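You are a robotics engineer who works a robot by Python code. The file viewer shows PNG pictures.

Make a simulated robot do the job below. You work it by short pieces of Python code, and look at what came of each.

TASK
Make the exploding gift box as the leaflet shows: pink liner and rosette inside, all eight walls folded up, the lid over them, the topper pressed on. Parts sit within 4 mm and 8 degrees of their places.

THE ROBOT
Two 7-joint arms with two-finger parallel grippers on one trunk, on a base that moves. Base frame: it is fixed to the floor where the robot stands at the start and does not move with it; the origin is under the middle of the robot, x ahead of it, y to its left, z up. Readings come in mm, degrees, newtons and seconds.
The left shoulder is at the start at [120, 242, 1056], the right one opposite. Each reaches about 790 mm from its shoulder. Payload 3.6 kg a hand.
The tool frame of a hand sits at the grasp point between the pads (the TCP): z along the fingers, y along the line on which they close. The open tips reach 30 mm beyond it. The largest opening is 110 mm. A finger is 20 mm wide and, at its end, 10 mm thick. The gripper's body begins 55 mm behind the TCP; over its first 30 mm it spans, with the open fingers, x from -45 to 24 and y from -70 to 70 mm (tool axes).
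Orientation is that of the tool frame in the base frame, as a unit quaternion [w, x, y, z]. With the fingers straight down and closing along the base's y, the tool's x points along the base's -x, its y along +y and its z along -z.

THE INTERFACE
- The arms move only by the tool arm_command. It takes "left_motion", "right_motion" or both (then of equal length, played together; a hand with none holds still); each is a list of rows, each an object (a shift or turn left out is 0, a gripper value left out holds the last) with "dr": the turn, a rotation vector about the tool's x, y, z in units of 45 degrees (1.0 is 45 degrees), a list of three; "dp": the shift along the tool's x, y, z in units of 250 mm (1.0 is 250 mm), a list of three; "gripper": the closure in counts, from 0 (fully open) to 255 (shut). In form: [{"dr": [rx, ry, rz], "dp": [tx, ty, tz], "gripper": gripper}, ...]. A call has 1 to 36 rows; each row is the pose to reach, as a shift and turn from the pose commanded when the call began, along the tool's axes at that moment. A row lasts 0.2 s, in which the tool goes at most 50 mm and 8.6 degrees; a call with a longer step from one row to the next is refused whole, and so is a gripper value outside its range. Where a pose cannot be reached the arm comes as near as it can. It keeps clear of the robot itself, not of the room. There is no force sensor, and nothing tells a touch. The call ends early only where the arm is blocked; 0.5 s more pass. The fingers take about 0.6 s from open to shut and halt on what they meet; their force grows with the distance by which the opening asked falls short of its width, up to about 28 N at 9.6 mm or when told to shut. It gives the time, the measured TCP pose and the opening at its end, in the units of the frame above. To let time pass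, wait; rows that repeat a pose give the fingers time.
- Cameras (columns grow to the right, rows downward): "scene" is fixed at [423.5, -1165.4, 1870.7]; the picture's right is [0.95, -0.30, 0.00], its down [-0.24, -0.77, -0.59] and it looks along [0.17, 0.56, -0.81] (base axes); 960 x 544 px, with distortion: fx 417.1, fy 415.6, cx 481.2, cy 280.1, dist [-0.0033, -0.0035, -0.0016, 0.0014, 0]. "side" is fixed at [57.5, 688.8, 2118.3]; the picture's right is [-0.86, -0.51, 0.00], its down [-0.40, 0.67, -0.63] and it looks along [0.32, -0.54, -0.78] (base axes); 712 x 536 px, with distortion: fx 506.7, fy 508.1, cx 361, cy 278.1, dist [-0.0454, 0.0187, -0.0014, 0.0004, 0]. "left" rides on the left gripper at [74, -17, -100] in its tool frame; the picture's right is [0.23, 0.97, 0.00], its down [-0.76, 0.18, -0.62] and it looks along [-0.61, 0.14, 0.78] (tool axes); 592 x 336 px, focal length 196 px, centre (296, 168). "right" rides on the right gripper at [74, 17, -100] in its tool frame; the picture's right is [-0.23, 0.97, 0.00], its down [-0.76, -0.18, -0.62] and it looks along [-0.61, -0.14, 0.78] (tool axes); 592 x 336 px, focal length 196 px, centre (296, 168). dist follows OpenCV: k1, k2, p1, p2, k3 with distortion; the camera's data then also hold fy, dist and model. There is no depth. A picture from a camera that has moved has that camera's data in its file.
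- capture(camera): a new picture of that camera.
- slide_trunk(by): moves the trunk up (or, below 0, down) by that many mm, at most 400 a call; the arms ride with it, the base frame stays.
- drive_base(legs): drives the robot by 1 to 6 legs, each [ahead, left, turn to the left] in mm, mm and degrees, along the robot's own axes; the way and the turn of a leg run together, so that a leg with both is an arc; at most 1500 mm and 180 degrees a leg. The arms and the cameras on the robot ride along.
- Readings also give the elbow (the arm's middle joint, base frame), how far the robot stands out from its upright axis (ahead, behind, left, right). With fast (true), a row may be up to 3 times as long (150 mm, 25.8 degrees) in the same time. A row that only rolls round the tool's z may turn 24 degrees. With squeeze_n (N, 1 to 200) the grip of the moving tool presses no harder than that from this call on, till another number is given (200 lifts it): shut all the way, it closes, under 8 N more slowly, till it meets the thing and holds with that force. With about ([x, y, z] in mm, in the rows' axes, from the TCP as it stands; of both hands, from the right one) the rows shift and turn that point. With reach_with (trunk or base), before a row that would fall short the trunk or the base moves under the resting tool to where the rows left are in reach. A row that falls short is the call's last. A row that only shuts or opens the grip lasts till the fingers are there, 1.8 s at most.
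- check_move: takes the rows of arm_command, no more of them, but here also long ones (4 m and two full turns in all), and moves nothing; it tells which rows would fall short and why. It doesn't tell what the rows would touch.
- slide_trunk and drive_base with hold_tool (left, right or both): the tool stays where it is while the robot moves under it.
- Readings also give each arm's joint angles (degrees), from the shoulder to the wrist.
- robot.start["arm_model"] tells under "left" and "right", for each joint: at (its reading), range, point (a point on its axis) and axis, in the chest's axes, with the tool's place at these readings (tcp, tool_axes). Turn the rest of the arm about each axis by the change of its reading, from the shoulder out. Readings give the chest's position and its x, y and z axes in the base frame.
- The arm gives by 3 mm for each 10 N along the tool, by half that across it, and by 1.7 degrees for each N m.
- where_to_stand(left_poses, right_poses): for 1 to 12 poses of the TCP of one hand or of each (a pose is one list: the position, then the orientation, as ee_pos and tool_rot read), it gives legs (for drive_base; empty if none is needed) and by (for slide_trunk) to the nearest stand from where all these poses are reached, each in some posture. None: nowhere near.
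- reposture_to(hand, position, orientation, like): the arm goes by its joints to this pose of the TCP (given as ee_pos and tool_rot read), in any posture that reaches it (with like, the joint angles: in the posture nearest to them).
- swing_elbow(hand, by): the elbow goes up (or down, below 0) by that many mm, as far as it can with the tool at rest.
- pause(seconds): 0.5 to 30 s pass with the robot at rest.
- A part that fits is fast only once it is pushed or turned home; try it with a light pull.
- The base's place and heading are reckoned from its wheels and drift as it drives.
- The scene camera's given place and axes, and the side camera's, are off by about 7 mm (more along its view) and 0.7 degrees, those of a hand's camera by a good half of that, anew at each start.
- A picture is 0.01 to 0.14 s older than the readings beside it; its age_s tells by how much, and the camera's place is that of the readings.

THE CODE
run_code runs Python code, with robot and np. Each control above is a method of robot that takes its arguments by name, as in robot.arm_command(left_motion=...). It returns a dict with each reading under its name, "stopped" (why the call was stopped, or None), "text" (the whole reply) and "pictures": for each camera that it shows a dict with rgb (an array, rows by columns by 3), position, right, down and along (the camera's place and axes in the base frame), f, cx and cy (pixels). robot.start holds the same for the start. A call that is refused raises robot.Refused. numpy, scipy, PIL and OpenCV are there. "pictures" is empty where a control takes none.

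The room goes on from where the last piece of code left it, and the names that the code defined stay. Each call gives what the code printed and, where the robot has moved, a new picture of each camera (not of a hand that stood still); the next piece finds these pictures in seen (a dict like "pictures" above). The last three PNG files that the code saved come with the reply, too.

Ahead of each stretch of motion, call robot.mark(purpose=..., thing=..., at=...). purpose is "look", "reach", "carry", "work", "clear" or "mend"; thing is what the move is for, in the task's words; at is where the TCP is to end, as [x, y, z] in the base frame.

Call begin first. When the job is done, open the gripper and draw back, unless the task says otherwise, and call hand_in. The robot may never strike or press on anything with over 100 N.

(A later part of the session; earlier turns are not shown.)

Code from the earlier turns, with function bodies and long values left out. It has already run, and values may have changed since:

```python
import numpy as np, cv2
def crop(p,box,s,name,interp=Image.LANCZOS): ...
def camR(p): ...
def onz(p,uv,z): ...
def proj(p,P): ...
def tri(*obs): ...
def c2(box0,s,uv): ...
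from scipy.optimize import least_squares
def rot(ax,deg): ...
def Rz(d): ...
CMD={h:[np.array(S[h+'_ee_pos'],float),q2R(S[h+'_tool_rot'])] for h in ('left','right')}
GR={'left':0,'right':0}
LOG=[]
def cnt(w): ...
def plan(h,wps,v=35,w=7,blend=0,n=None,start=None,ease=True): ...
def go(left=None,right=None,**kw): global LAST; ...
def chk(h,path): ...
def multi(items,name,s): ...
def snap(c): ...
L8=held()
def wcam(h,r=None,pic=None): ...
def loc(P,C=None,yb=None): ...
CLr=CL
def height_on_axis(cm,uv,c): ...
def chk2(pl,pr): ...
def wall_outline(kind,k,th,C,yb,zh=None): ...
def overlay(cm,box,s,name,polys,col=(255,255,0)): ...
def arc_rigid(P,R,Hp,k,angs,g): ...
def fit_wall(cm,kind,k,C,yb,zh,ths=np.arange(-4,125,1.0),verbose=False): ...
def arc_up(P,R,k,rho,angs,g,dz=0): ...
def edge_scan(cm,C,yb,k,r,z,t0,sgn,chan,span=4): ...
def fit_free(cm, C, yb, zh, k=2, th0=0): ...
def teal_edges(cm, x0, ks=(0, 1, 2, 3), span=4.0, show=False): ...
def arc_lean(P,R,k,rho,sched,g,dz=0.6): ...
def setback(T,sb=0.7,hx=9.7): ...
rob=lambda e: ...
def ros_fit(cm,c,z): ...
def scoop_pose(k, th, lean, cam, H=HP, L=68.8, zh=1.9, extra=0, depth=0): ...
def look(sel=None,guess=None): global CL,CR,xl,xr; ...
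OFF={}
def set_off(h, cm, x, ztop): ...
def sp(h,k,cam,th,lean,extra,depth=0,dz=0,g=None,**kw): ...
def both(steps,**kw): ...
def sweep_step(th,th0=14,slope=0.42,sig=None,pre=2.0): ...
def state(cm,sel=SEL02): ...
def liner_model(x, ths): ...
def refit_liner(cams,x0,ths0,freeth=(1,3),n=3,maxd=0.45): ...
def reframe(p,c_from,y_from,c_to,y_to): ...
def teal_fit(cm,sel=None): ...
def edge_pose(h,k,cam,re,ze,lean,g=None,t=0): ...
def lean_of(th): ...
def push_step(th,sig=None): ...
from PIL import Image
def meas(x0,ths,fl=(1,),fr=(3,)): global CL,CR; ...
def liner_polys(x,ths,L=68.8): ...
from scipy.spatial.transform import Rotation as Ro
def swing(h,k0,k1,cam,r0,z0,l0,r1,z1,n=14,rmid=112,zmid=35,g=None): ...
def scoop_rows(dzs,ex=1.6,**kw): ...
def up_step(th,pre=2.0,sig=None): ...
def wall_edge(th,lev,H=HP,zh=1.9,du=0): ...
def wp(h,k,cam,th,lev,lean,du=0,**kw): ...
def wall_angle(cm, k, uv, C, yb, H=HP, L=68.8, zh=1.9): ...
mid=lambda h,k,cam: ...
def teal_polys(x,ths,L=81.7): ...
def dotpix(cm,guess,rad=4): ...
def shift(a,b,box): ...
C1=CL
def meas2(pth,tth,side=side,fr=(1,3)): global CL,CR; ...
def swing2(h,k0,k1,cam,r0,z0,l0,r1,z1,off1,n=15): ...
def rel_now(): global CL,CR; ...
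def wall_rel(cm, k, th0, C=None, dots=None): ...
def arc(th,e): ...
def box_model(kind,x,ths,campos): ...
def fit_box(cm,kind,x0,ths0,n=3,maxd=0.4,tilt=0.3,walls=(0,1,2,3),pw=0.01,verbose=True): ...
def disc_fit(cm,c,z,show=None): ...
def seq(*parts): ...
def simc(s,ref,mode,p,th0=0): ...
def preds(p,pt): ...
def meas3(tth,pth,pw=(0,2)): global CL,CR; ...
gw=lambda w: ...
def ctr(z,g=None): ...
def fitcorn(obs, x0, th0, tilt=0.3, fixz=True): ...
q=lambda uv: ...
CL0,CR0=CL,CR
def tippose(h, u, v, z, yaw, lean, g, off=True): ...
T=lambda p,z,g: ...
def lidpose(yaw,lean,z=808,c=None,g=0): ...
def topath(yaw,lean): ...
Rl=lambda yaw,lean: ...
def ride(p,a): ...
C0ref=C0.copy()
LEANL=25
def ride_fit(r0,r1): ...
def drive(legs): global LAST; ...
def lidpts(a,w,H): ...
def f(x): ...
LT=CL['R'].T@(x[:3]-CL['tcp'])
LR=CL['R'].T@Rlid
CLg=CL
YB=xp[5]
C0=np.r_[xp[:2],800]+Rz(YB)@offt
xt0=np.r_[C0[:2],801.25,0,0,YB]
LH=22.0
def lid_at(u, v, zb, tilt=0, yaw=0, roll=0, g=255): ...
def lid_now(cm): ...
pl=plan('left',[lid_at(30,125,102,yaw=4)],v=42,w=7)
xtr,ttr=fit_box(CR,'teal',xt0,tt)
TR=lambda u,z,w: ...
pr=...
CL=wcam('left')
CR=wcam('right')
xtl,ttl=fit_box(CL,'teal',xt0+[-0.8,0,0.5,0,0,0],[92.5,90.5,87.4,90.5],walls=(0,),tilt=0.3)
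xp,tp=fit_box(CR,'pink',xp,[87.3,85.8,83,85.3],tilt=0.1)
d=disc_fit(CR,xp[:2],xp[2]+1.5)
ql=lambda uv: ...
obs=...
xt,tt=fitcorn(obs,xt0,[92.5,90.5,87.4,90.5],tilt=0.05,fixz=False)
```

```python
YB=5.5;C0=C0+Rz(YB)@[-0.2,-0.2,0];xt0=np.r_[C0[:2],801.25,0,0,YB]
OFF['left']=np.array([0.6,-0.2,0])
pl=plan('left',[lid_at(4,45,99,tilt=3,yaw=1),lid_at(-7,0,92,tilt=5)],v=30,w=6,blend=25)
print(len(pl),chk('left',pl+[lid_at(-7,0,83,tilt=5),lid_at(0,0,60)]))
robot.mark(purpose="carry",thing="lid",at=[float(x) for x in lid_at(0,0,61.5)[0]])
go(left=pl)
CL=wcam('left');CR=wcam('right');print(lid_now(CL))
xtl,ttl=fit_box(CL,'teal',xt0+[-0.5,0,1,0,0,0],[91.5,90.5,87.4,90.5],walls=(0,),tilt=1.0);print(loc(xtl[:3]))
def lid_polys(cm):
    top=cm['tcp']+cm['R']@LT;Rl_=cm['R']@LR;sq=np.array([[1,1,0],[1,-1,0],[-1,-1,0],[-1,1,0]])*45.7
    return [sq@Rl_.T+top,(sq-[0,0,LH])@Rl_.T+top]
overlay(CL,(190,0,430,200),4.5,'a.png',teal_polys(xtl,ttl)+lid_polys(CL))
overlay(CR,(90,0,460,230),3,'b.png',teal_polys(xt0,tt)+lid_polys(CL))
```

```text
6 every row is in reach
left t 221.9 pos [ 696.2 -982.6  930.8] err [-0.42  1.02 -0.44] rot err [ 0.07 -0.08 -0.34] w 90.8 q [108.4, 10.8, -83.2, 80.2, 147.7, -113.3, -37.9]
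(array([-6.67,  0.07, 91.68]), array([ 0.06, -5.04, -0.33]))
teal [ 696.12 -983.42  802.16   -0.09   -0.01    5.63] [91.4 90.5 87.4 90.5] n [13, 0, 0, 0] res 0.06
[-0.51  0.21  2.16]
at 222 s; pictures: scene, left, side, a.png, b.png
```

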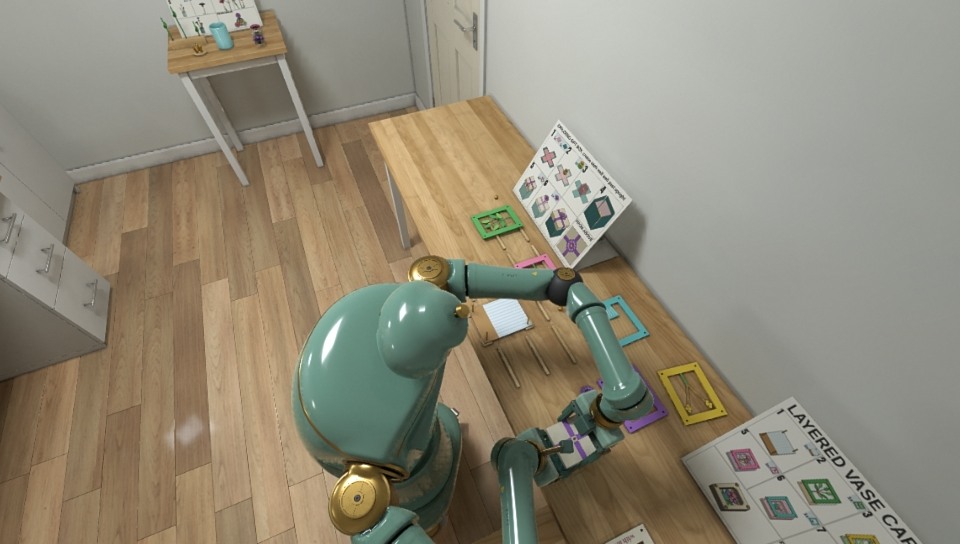

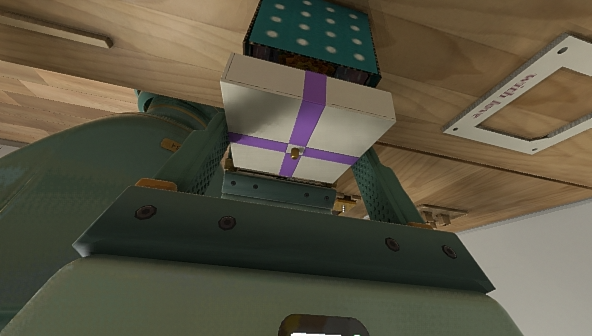

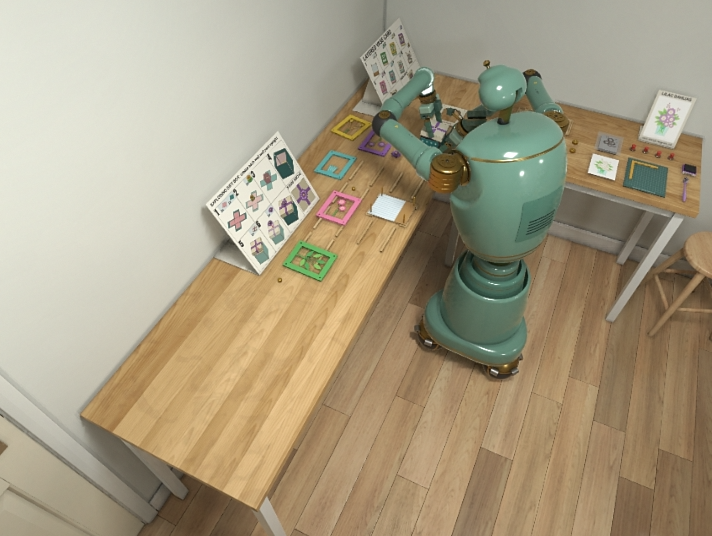

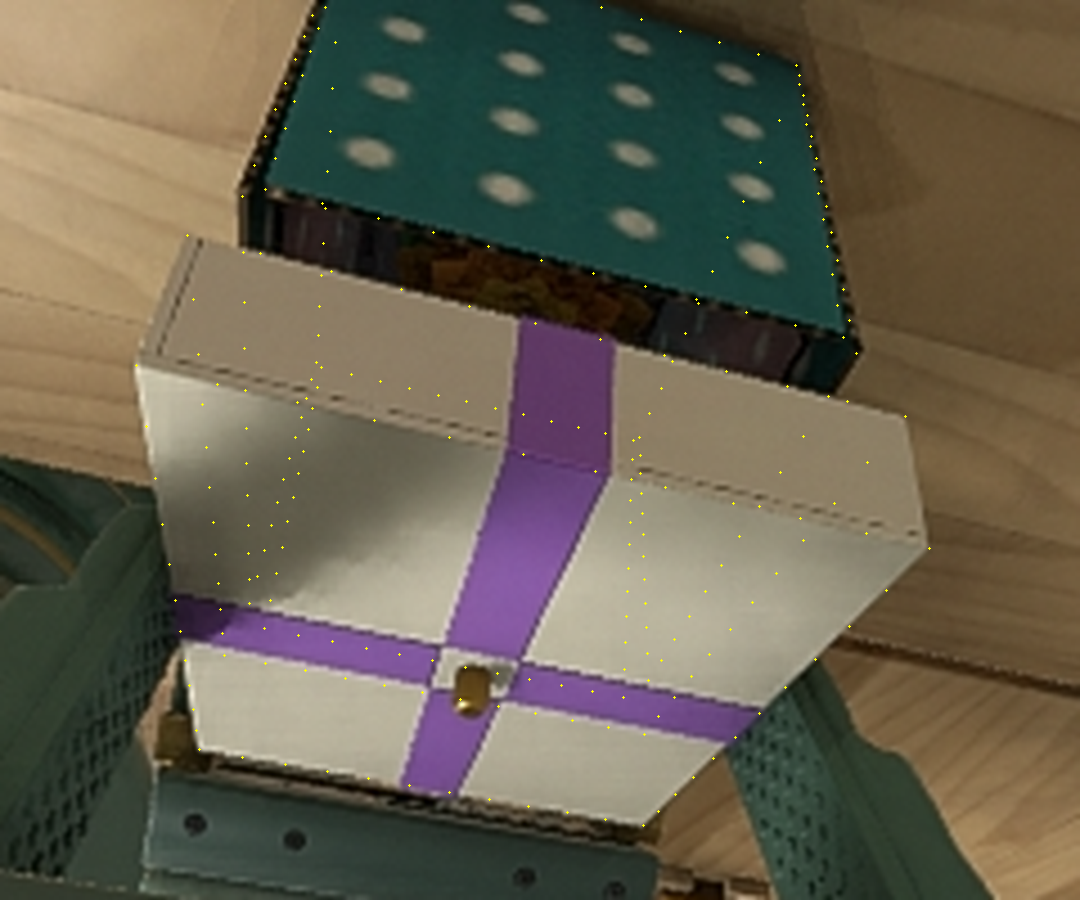

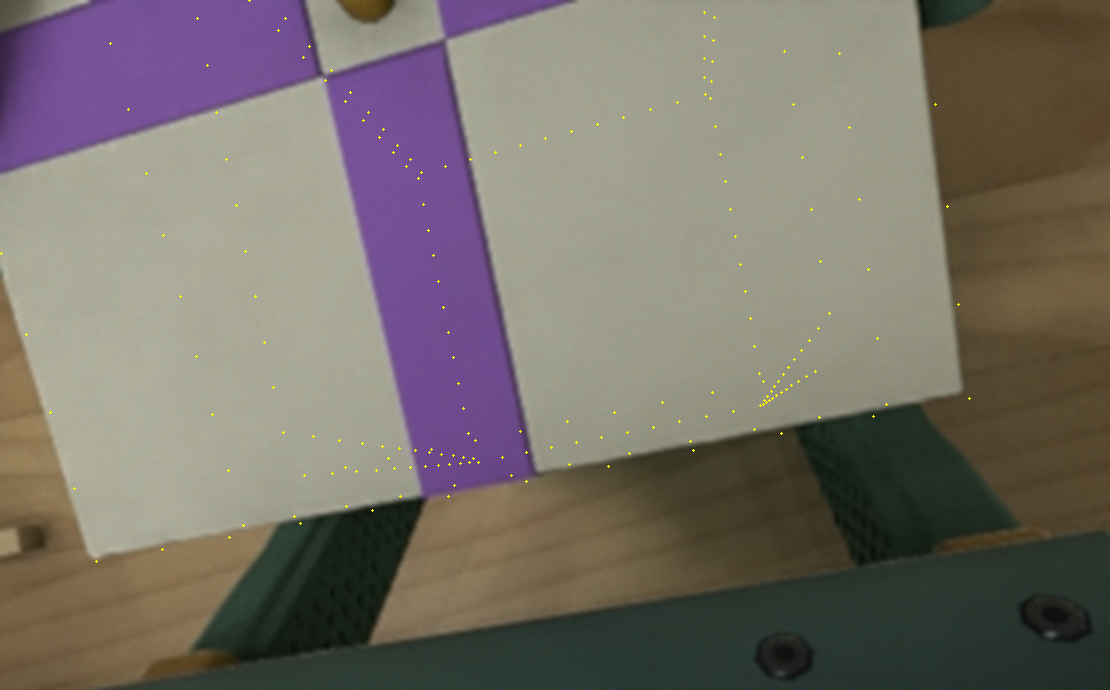

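```python
LA=lambda u,z,t:lid_at(u,-0.1,z,tilt=t,yaw=0.4)
pl=[LA(-7,88,5),LA(-7,83.5,5),LA(-5.5,82.5,5),LA(-2.3,82.5,5),LA(-1.6,81.5,4.5),LA(-1.5,77,2.8),LA(-1.3,72.5,1),LA(-1.1,70,0)]
robot.mark(purpose="carry",thing="lid",at=[float(x) for x in lid_at(0,0,61.5)[0]])
go(left=pl)
CL=wcam('left');CR=wcam('right');print(lid_now(CL))
xtl,ttl=fit_box(CL,'teal',xtl,ttl,walls=(0,),tilt=1.0);print(loc(xtl[:3]))
overlay(CL,(190,0,430,200),4.5,'a.png',teal_polys(xtl,ttl)+lid_polys(CL))
overlay(CR,(90,0,460,230),3,'b.png',teal_polys(xt0,tt)+lid_polys(CL))
```

```text
left t 223.7 pos [ 705.7 -981.4  906.7] err [-0.18  1.36 -1.83] rot err [-0.06  0.07 -0.19] w 90.8 q [103.9, 11.7, -82.2, 77.0, 148.0, -112.9, -42.1]
(array([-0.73,  0.2 , 68.59]), array([-0.09,  0.12,  0.2 ]))
teal [ 696.46 -983.54  801.67   -0.02   -0.      5.52] [91.3 90.5 87.4 90.5] n [6, 0, 0, 0] res 0.04
[-0.19  0.05  1.67]
at 224 s; pictures: scene, left, side, a.png, b.png
```

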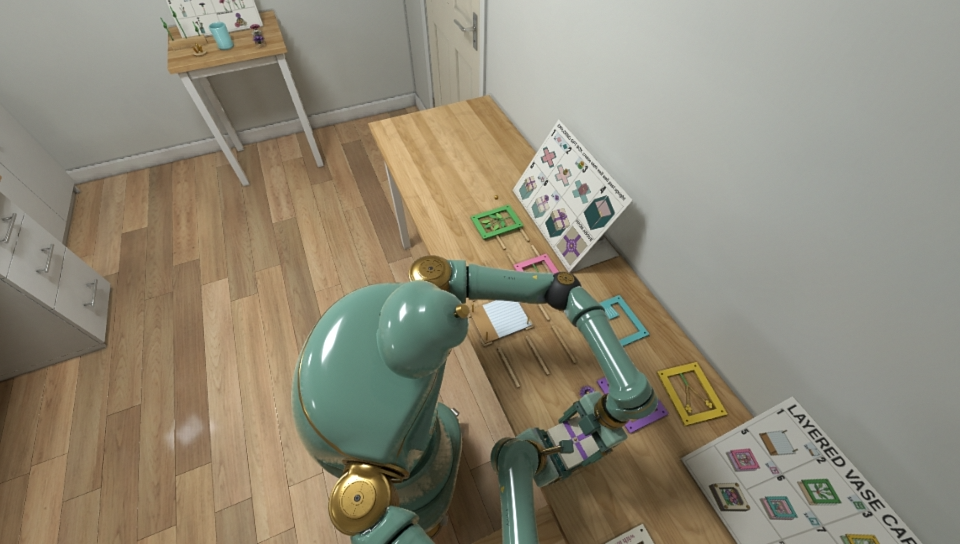

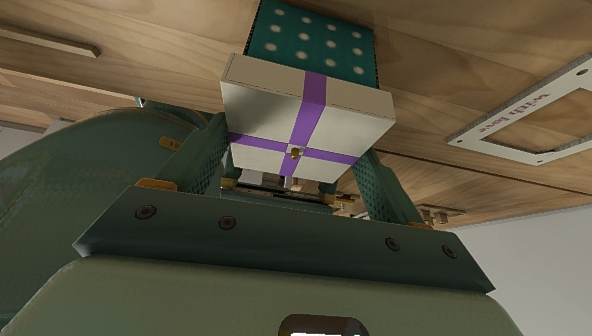

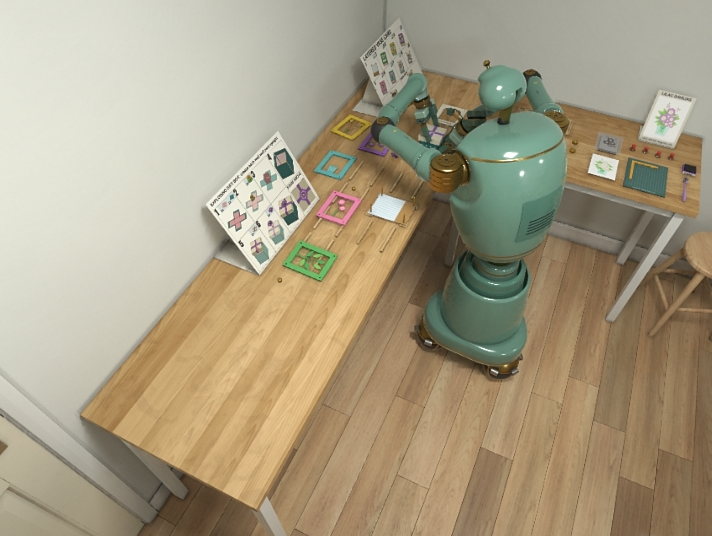

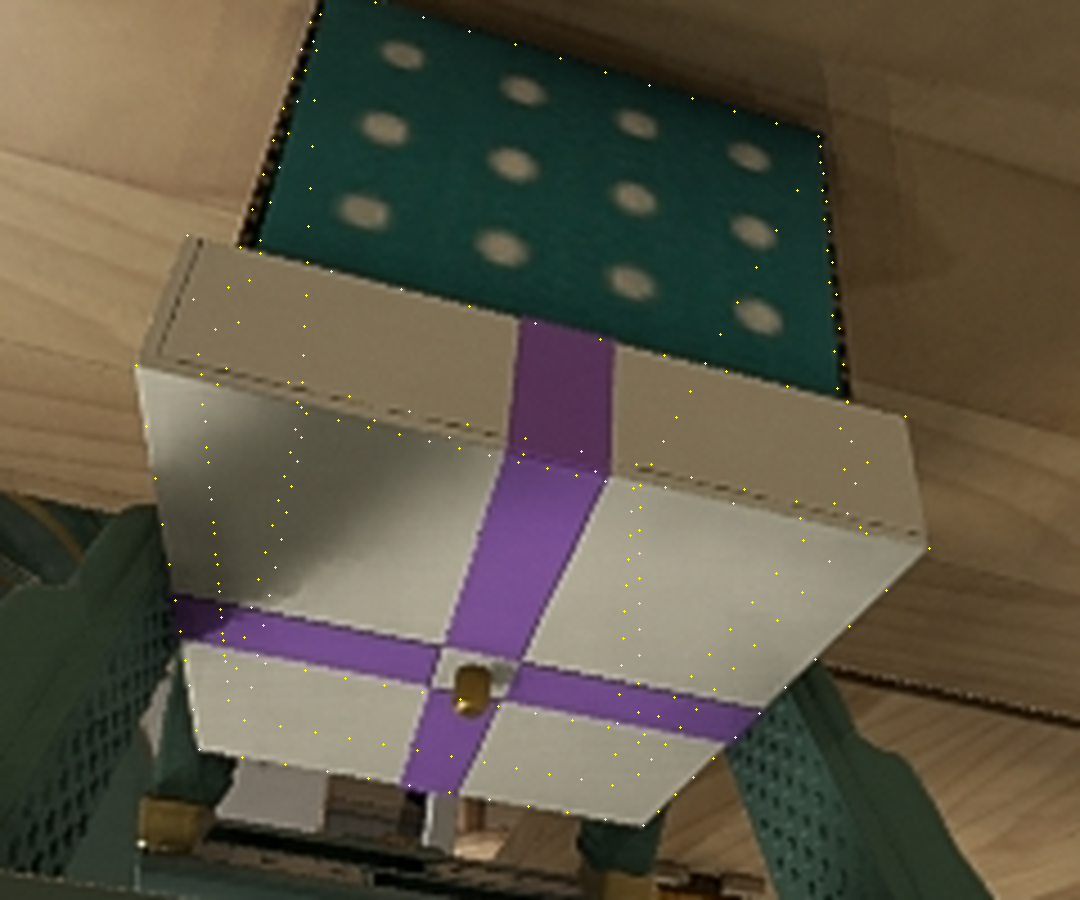

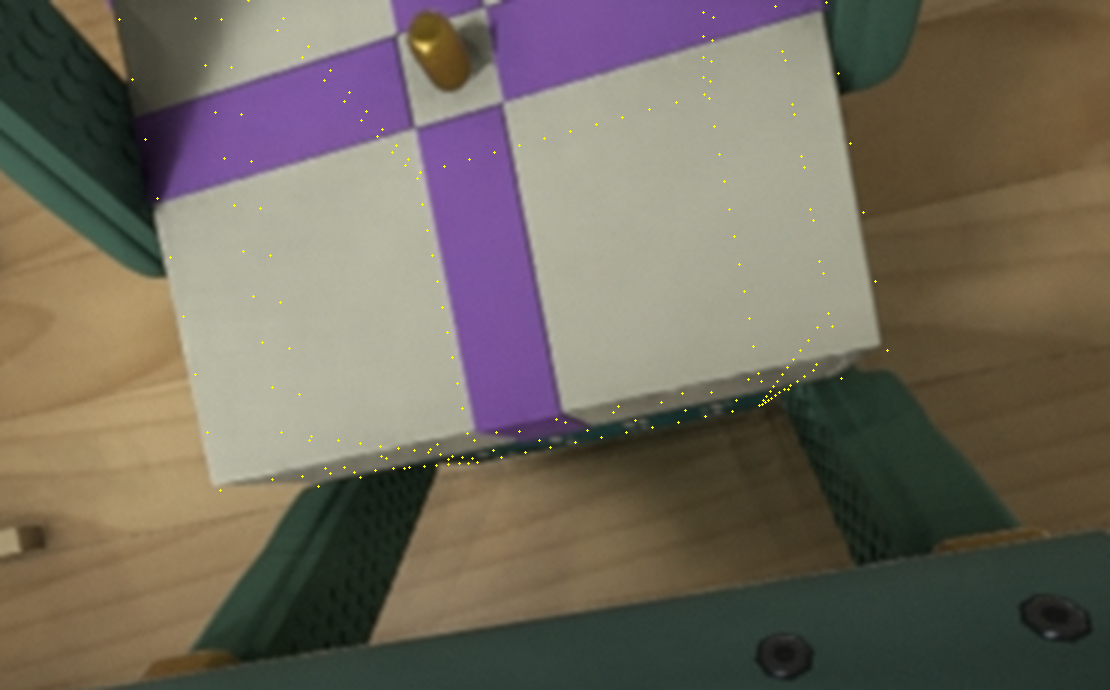

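```python
pl=[LA(-0.9,67,0),LA(-0.8,63.8,0),LA(-0.8,61.6,0)]
robot.mark(purpose="carry",thing="lid (press home)",at=[float(x) for x in pl[-1][0]])
go(left=pl)
CL=wcam('left');CR=wcam('right');print(lid_now(CL))
xtl,ttl=fit_box(CL,'teal',xtl,ttl,walls=(0,),tilt=1.0,pw=0.3);print(loc(xtl[:3]))
overlay(CL,(190,0,430,200),4.5,'a.png',teal_polys(xtl,ttl)+lid_polys(CL))
overlay(CR,(90,0,460,230),3,'b.png',lid_polys(CL))
```

```text
left t 224.5 pos [ 706.2 -982.2  900.2] err [0.02 0.53 0.07] rot err [-0.14 -0.05 -0.05] w 90.8 q [103.1, 11.6, -82.2, 77.1, 146.9, -112.3, -42.5]
(array([-1.44, -0.34, 61.94]), array([-0.12,  0.03,  0.31]))
teal [ 696.34 -983.76  801.99   -0.02   -0.      5.71] [91.3 90.5 87.4 90.5] n [3, 0, 0, 0] res 0.05
[-0.32 -0.16  1.99]
at 225 s; pictures: scene, left, side, a.png, b.png
```

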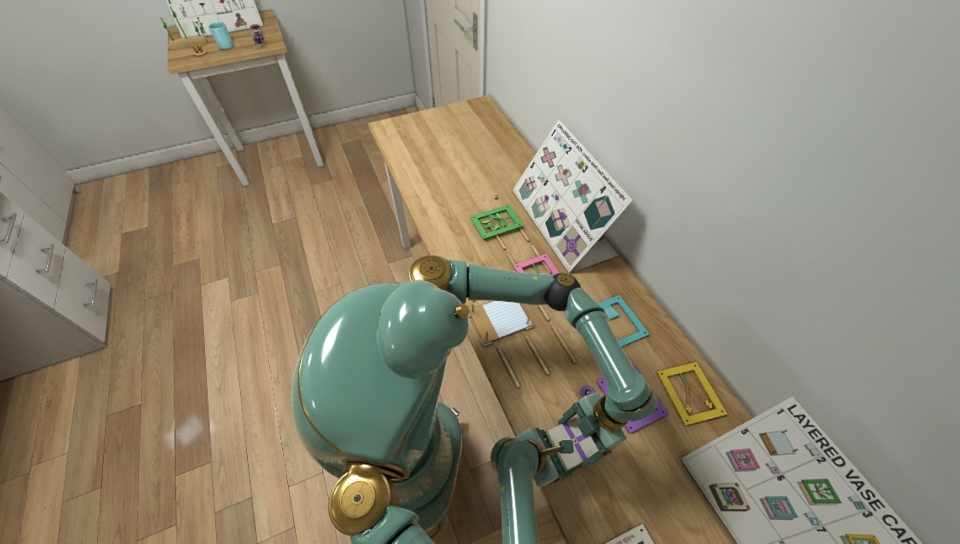

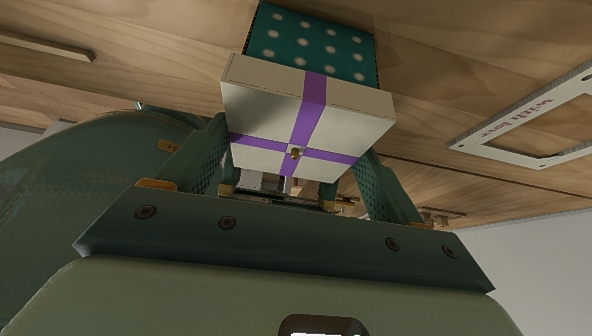

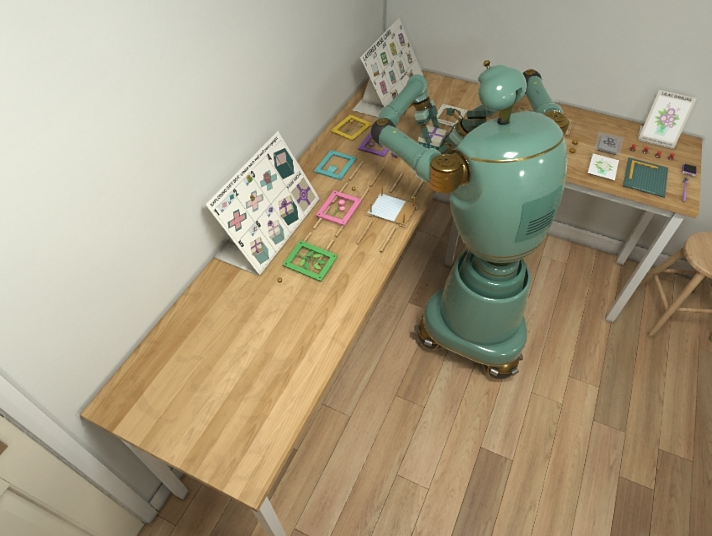

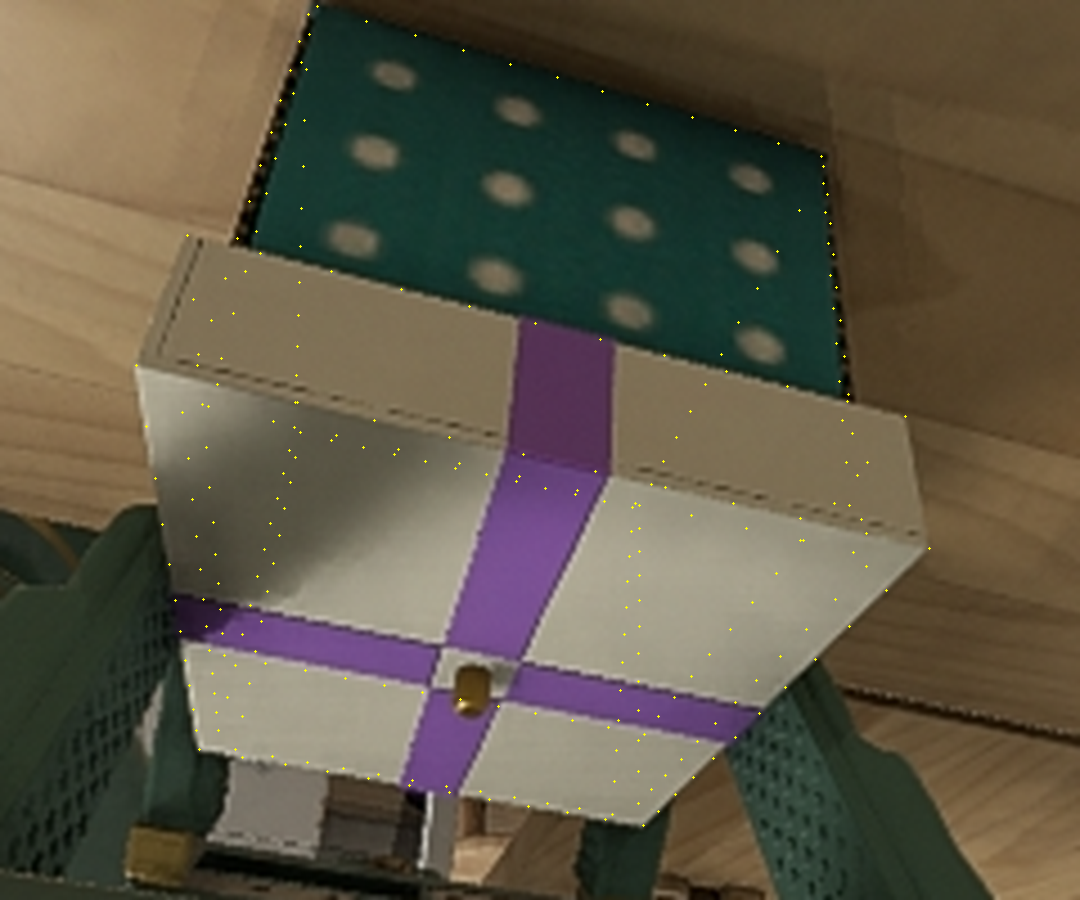

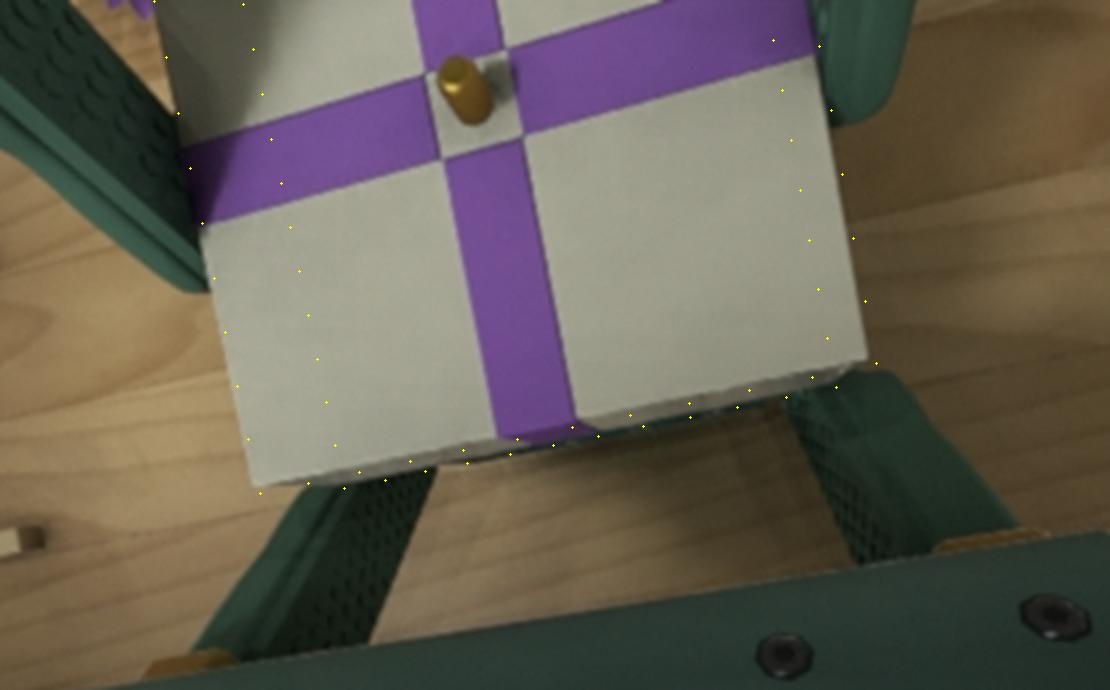

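```python
for i,r in enumerate(LOG[-14:]): print(i-14,r['time'],list(r['pictures']))
pL=[r for r in LOG if abs(r['time']-205.7)<.06][0]['pictures']['left']
crop(pL,(450,30,592,210),6,'a.png')
multi([(CR0,(140,0,200,50)),(CL0,(30,0,150,60))],'b.png',8)
S=snap('scene');D=snap('side')
```

```text
-14 198.6 []
-13 200.3 []
-12 200.9 []
-11 202.8 []
-10 205.7 []
-9 207.9 []
-8 210.6 []
-7 212.2 []
-6 215.0 []
-5 216.7 []
-4 220.2 []
-3 221.9 []
-2 223.7 []
-1 224.5 []
Traceback (most recent call last):
  File "code171", line 3, in <module>
    pL=[r for r in LOG if abs(r['time']-205.7)<.06][0]['pictures']['left']
       ~~~~~~~~~~~~~~~~~~~~~~~~~~~~~~~~~~~~~~~~~~~~~~~~~~~~~~~~~~~^^^^^^^^
KeyError: 'left'
at 225 s; pictures: none, as the robot has not moved
```

```python
multi([(CLg,(480,210,592,320)),(CR0,(140,0,200,50))],'a.png',7)
multi([(CL0,(30,0,150,60))],'b.png',9)
S=snap('scene');D=snap('side')
pics=[k for k,v in globals().items() if isinstance(v,dict) and 'rgb' in v];print(pics)
```

```text
['S', 'v', 'pic', 'L1', 'cm', 'L2', 'D', 'L3', 'L4', 'L5', 'L6', 'sd2', 'RP', 'L7', 'L8', 'CL', 'CR', 'CLr', 'sc3', 'g1', 'CR0', 'sc_', 'CRo', 'scn', 'CR1', 'ZL', 'C1', 'ZR', 'ZL0', 'ZR0', 'ZL1', 'CL0', 'CRref', 'CLref', 'CLg']
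at 225 s; pictures: a.png, b.png
```

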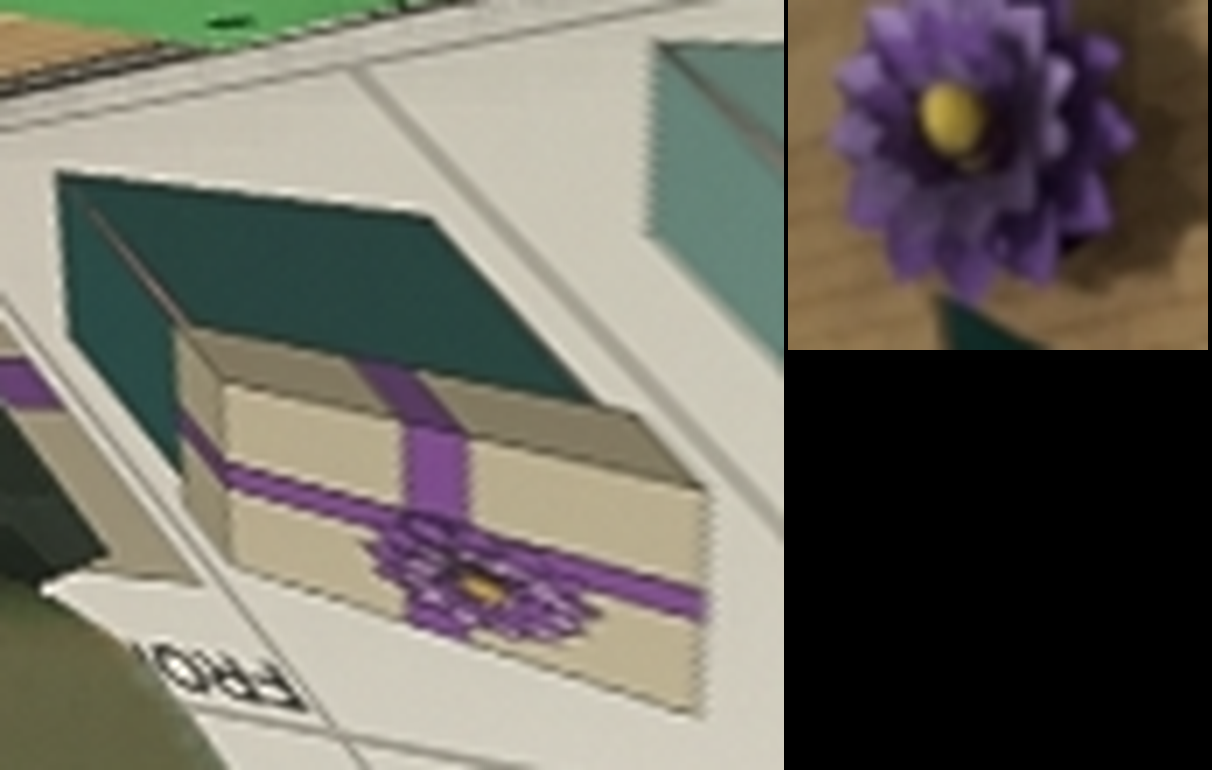

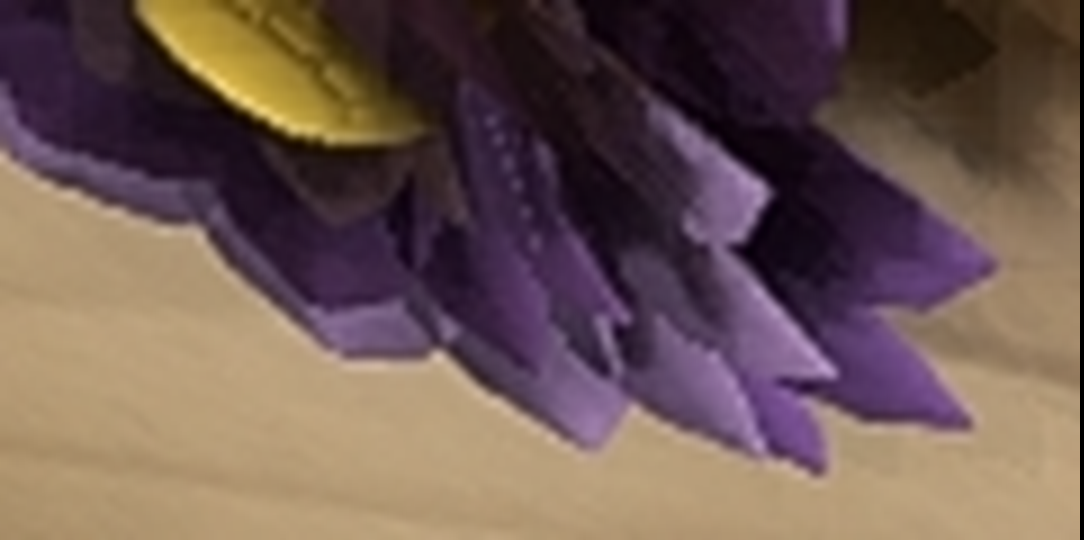

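```python
Tp=np.array([808,-872,818.]);items=[]
for k in pics:
    p=globals()[k]
    try:
        if p['rgb'].shape[1]!=592: continue
        c=(Tp-p['position'])@camR(p).T
        if c[2]<20: continue
        uv=proj(p,Tp[None])[0]
    except Exception as e: continue
    if 0<uv[0]<592 and 5<uv[1]<200:
        print(k,uv.round(),p['position'].round(),round(c[2]));w=int(196*42/c[2])
        im=Image.fromarray(p['rgb']).crop((int(uv[0]-w),int(uv[1]-w),int(uv[0]+w),int(uv[1]+w))).resize((380,380),Image.LANCZOS);a=np.array(im);cv2.putText(a,k,(5,20),0,0.7,(255,255,0),2);items.append(a)
while len(items)%4: items.append(np.zeros((380,380,3),np.uint8))
Image.fromarray(np.vstack([np.hstack(items[i:i+4]) for i in range(0,len(items),4)])).save('a.png')
```

```text
L8 [453.  78.] [ 642. -870. 1027.] 196
CLr [229. 180.] [ 837. -679. 1012.] 259
CR0 [162.  11.] [  658. -1007.   988.] 182
C1 [136. 115.] [ 886. -949.  934.] 121
at 225 s; pictures: a.png
```

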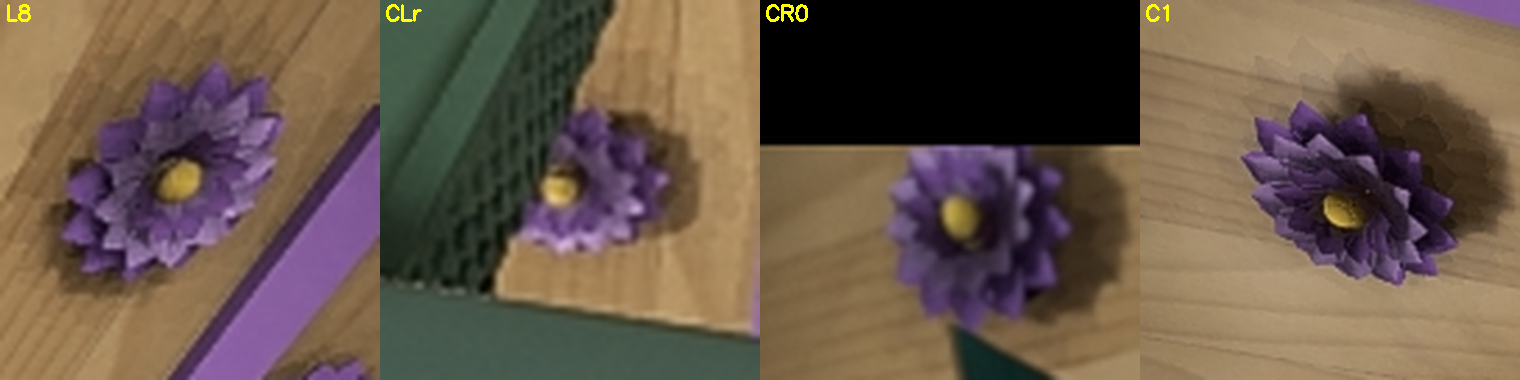

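```python
def back(k,xy):
    p=globals()[k];c=(Tp-p['position'])@camR(p).T;uv=proj(p,Tp[None])[0];w=int(196*42/c[2]);x0,y0,x1,y1=int(uv[0]-w),int(uv[1]-w),int(uv[0]+w),int(uv[1]+w)
    return (x0+(xy[0]+.5)*(x1-x0)/380-.5,y0+(xy[1]+.5)*(y1-y0)/380-.5)
bud,e=tri((L8,back('L8',(179,180))),(CLr,back('CLr',(180,187))),(CR0,back('CR0',(201,217))),(C1,back('C1',(202,211))));print(bud,e)
tips={'L8':[(218,61),(265,77),(283,118),(158,79),(102,123),(66,183),(62,232),(83,272),(132,281)],'C1':[(160,100),(115,114),(100,158),(111,197),(222,116),(280,149),(313,203),(316,246),(297,273),(259,285)],'CR0':[(302,177),(313,229),(298,277),(259,318),(207,333),(160,313)]}
obs_=[(globals()[k],back(k,p)) for k in tips for p in tips[k]]
def f(x): return [np.linalg.norm(onz(p,uv,x[2])[:2]-x[:2])-x[3] for p,uv in obs_]
s=least_squares(f,[bud[0],bud[1],815,22],loss='soft_l1');print(s.x,np.round(s.fun,1))
print([round(float(np.degrees(np.arctan2(*(onz(p,uv,s.x[2])[:2]-s.x[:2])[::-1]))%30),0) for p,uv in obs_])
top0=s.x.copy()
print(loc(np.r_[top0[:3]]))
```

```text
[ 803.39 -871.99  817.06] [0.9, 0.5, 0.1, 0.8]
[ 803.68 -872.52  812.98   22.8 ] [ 0.7  0.7  0.5  0.3 -0.  -0.6 -1.2 -0.5 -0.5 -0.6 -0.5 -0.6 -0.  -0.8  1.1  0.5  0.4  0.4  0.4  0.1  0.7  0.1 -0.5 -0.2  0. ]
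[18.0, 19.0, 21.0, 16.0, 16.0, 18.0, 17.0, 21.0, 25.0, 19.0, 18.0, 22.0, 16.0, 18.0, 19.0, 17.0, 18.0, 21.0, 21.0, 19.0, 20.0, 23.0, 21.0, 16.0, 13.0]
[117.18 100.29  12.98]
at 225 s; pictures: none, as the robot has not moved
```

```python
CRlid=CR
Tw=np.r_[top0[:2]+(C0-C0ref)[:2],800];tl=loc(Tw);print(tl)
YT=13.5
P0_,R0_=CMD['left']
op=[(P0_+[0,0,1.2],R0_,cnt(103))]
def toppose(c,z,yaw,g,du=-2.5):
    d=Rz(yaw)@[du,0,0];return tippose('left',c[0]+d[0],c[1]+d[1],z,yaw,LEANL,g)
pl=plan('left',[tippose('left',4,2,101,0,LEANL,cnt(103)),tippose('left',75,62,100,8,LEANL,cnt(80)),toppose(tl,42,YT,cnt(62))],start=op[-1],v=36,w=6,blend=14)
print(len(pl),chk('left',op+pl+[toppose(tl,8,YT,0)]))
robot.mark(purpose="clear",thing="lid",at=[float(x) for x in op[-1][0]])
go(left=op)
robot.mark(purpose="reach",thing="topper",at=[float(x) for x in toppose(tl,8.5,YT,0)[0]])
go(left=pl)
CL=wcam('left');CR=wcam('right');print('tip',loc(CL['tcp']+30*CL['R'][:,2]))
print('lid moved (px)',shift(CRlid,CR,(215,5,285,70)))
crop(CL,(230,20,370,160),7,'a.png');crop(CR,(130,0,430,190),3.5,'b.png')
```

```text
[118.6  100.53   0.  ]
7 every row is in reach
left t 225.2 pos [ 706.3 -982.4  900.7] err [ 0.12  0.33 -0.63] rot err [-0.03  0.07 -0.08] w 103.0 q [103.1, 11.6, -82.2, 77.0, 147.0, -112.4, -42.4]
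left t 227.1 pos [ 814.3 -869.3  869.3] err [-0.99 -0.28  0.11] rot err [-0.22 -0.09  0.15] w 64.3 q [99.2, 33.6, -81.3, 82.7, 144.2, -110.6, -47.2]
tip [115.18  98.78  42.25]
lid moved (px) (array([0.01, 0.07], dtype=float32), 0.995)
at 227 s; pictures: scene, left, side, a.png, b.png
```

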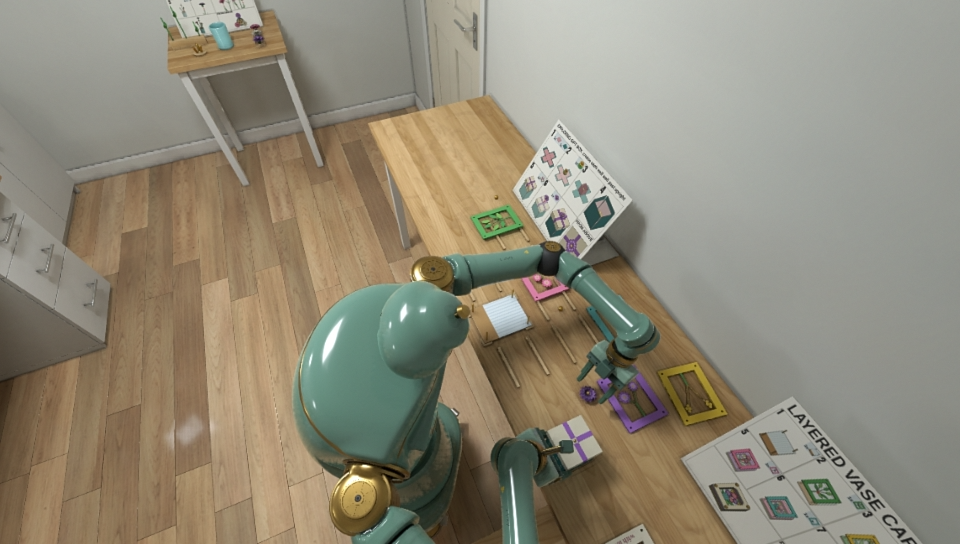

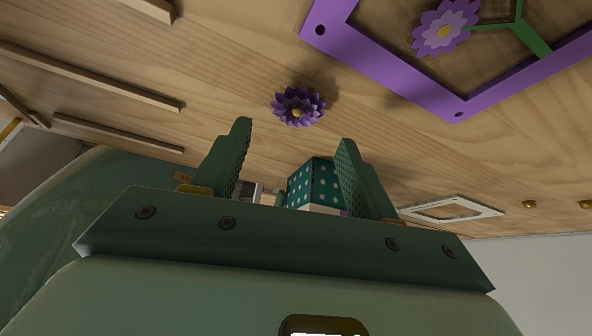

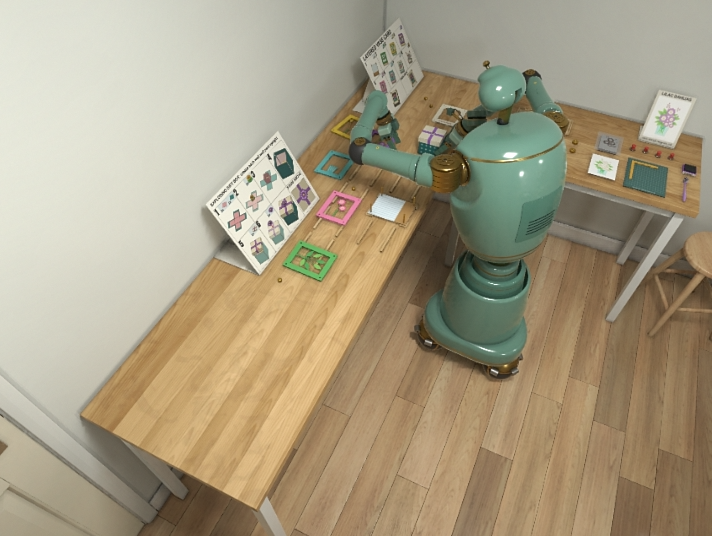

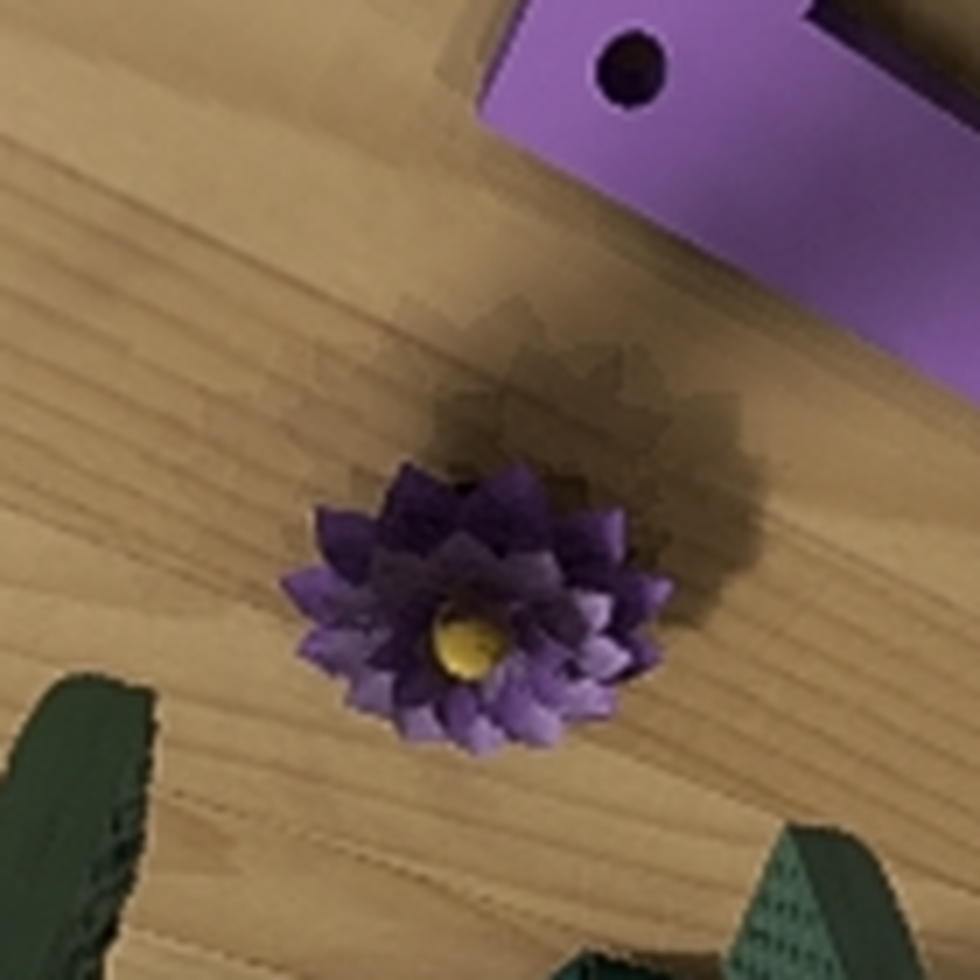

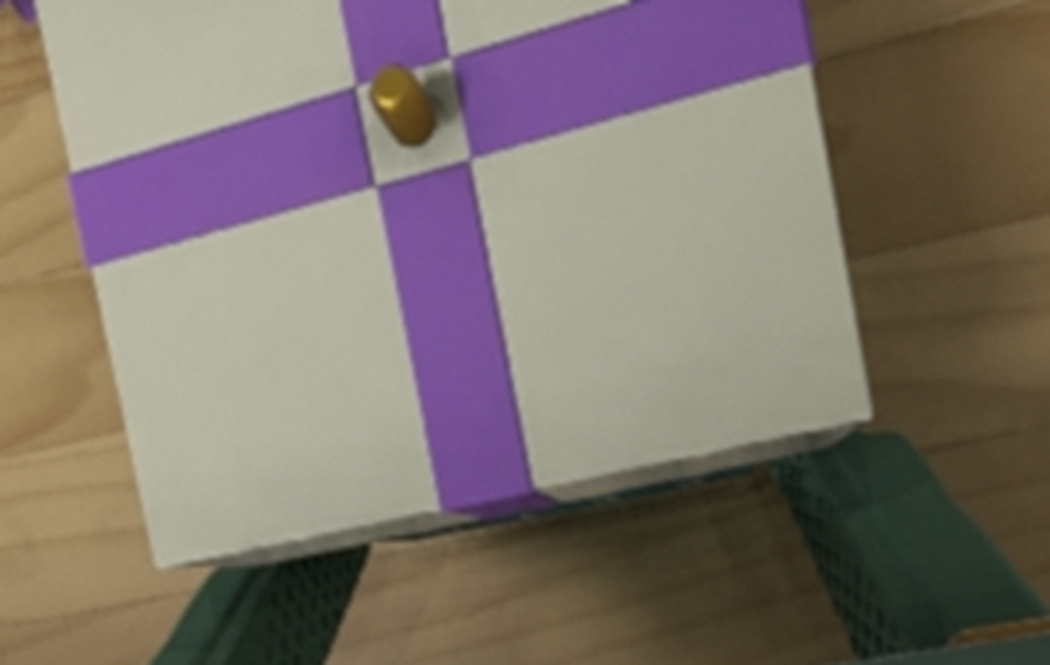

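```python
def ring_fit(cm,uvs,idx,x0,R=None,z=None,tilt=False):
    U=np.array(uvs)
    def model(x):
        t=np.radians(x[4]+30*np.array(idx));P=np.c_[x[3]*np.cos(t),x[3]*np.sin(t),0*t]
        return P@Ro.from_rotvec(np.radians([x[5],x[6],0])).as_matrix().T+x[:3]
    def f(x): return np.r_[(proj(cm,model(x))-U).ravel(),0 if R is None else 5*(x[3]-R),0 if z is None else 5*(x[2]-z),(0.01 if tilt else 5)*x[5:7]]
    s=least_squares(f,np.r_[x0,0,0]);print('ring',s.x.round(2),'res',np.abs(s.fun[:U.size]).max().round(2));return s.x
uvs=[c2((230,20),7,p) for p in [(297,657),(279,582),(317,505),(408,462),(521,459),(621,507),(673,585),(663,660)]]
for uv in uvs: P=onz(CL,uv,813);print(P.round(1),np.degrees(np.arctan2(P[1]-Tw[1],P[0]-Tw[0])).round())
idx=[3,2,1,0,-1,-2,-3,-4]
xr=ring_fit(CL,uvs,idx,[805,-872,813,22.8,19],z=813)
xr=ring_fit(CL,uvs,idx,[805,-872,813,22.8,19],R=22.8)
print(height_on_axis(CL,c2((230,20),7,(468,643)),xr[:2]))
CLt=CL
```

```text
[ 784.7 -858.5  813. ] 146.0
[ 794.5 -851.6  813. ] 117.0
[ 807.  -850.4  813. ] 85.0
[ 817.4 -855.7  813. ] 53.0
[ 824.3 -864.8  813. ] 21.0
[ 825.3 -876.6  813. ] -12.0
[ 820.1 -887.6  813. ] -46.0
[ 810.3 -894.   813. ] -77.0
ring [ 802.7  -872.87  813.     22.76   50.09    0.      0.02] res 0.48
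ring [ 802.52 -872.96  812.81   22.8    50.09    0.      0.02] res 0.48
[ 802.23 -872.38  816.35]
at 227 s; pictures: none, as the robot has not moved
```

```python
e=CL['tcp']-CMD['left'][0];print(e)
OFF['left']=OFF['left']-np.r_[0.8*e[:2],0]
tl=loc(np.r_[802.7,-872.9,800]);YT=14.5
g62=cnt(60)
pl=[toppose(tl,33,YT,GR['left']),toppose(tl,19,YT,g62),toppose(tl,10.5,YT,g62),toppose(tl,8.6,YT,g62),toppose(tl,8.6,YT,255)]
go(left=pl,squeeze_n=16)
CL=wcam('left');print('tip',loc(CL['tcp']+30*CL['R'][:,2]),tl)
crop(CL,(230,70,370,210),7,'a.png')
```

```text
[-1.51 -0.92  0.25]
left t 229.3 pos [ 812.6 -869.   836.6] err [-1.47 -0.12  0.81] rot err [ 0.01  0.22 -0.07] w 44.2 q [95.1, 33.6, -80.8, 82.4, 139.7, -107.6, -49.4]
tip [114.78  99.85   9.53] [116.17 100.     0.  ]
at 229 s; pictures: scene, left, side, a.png
```

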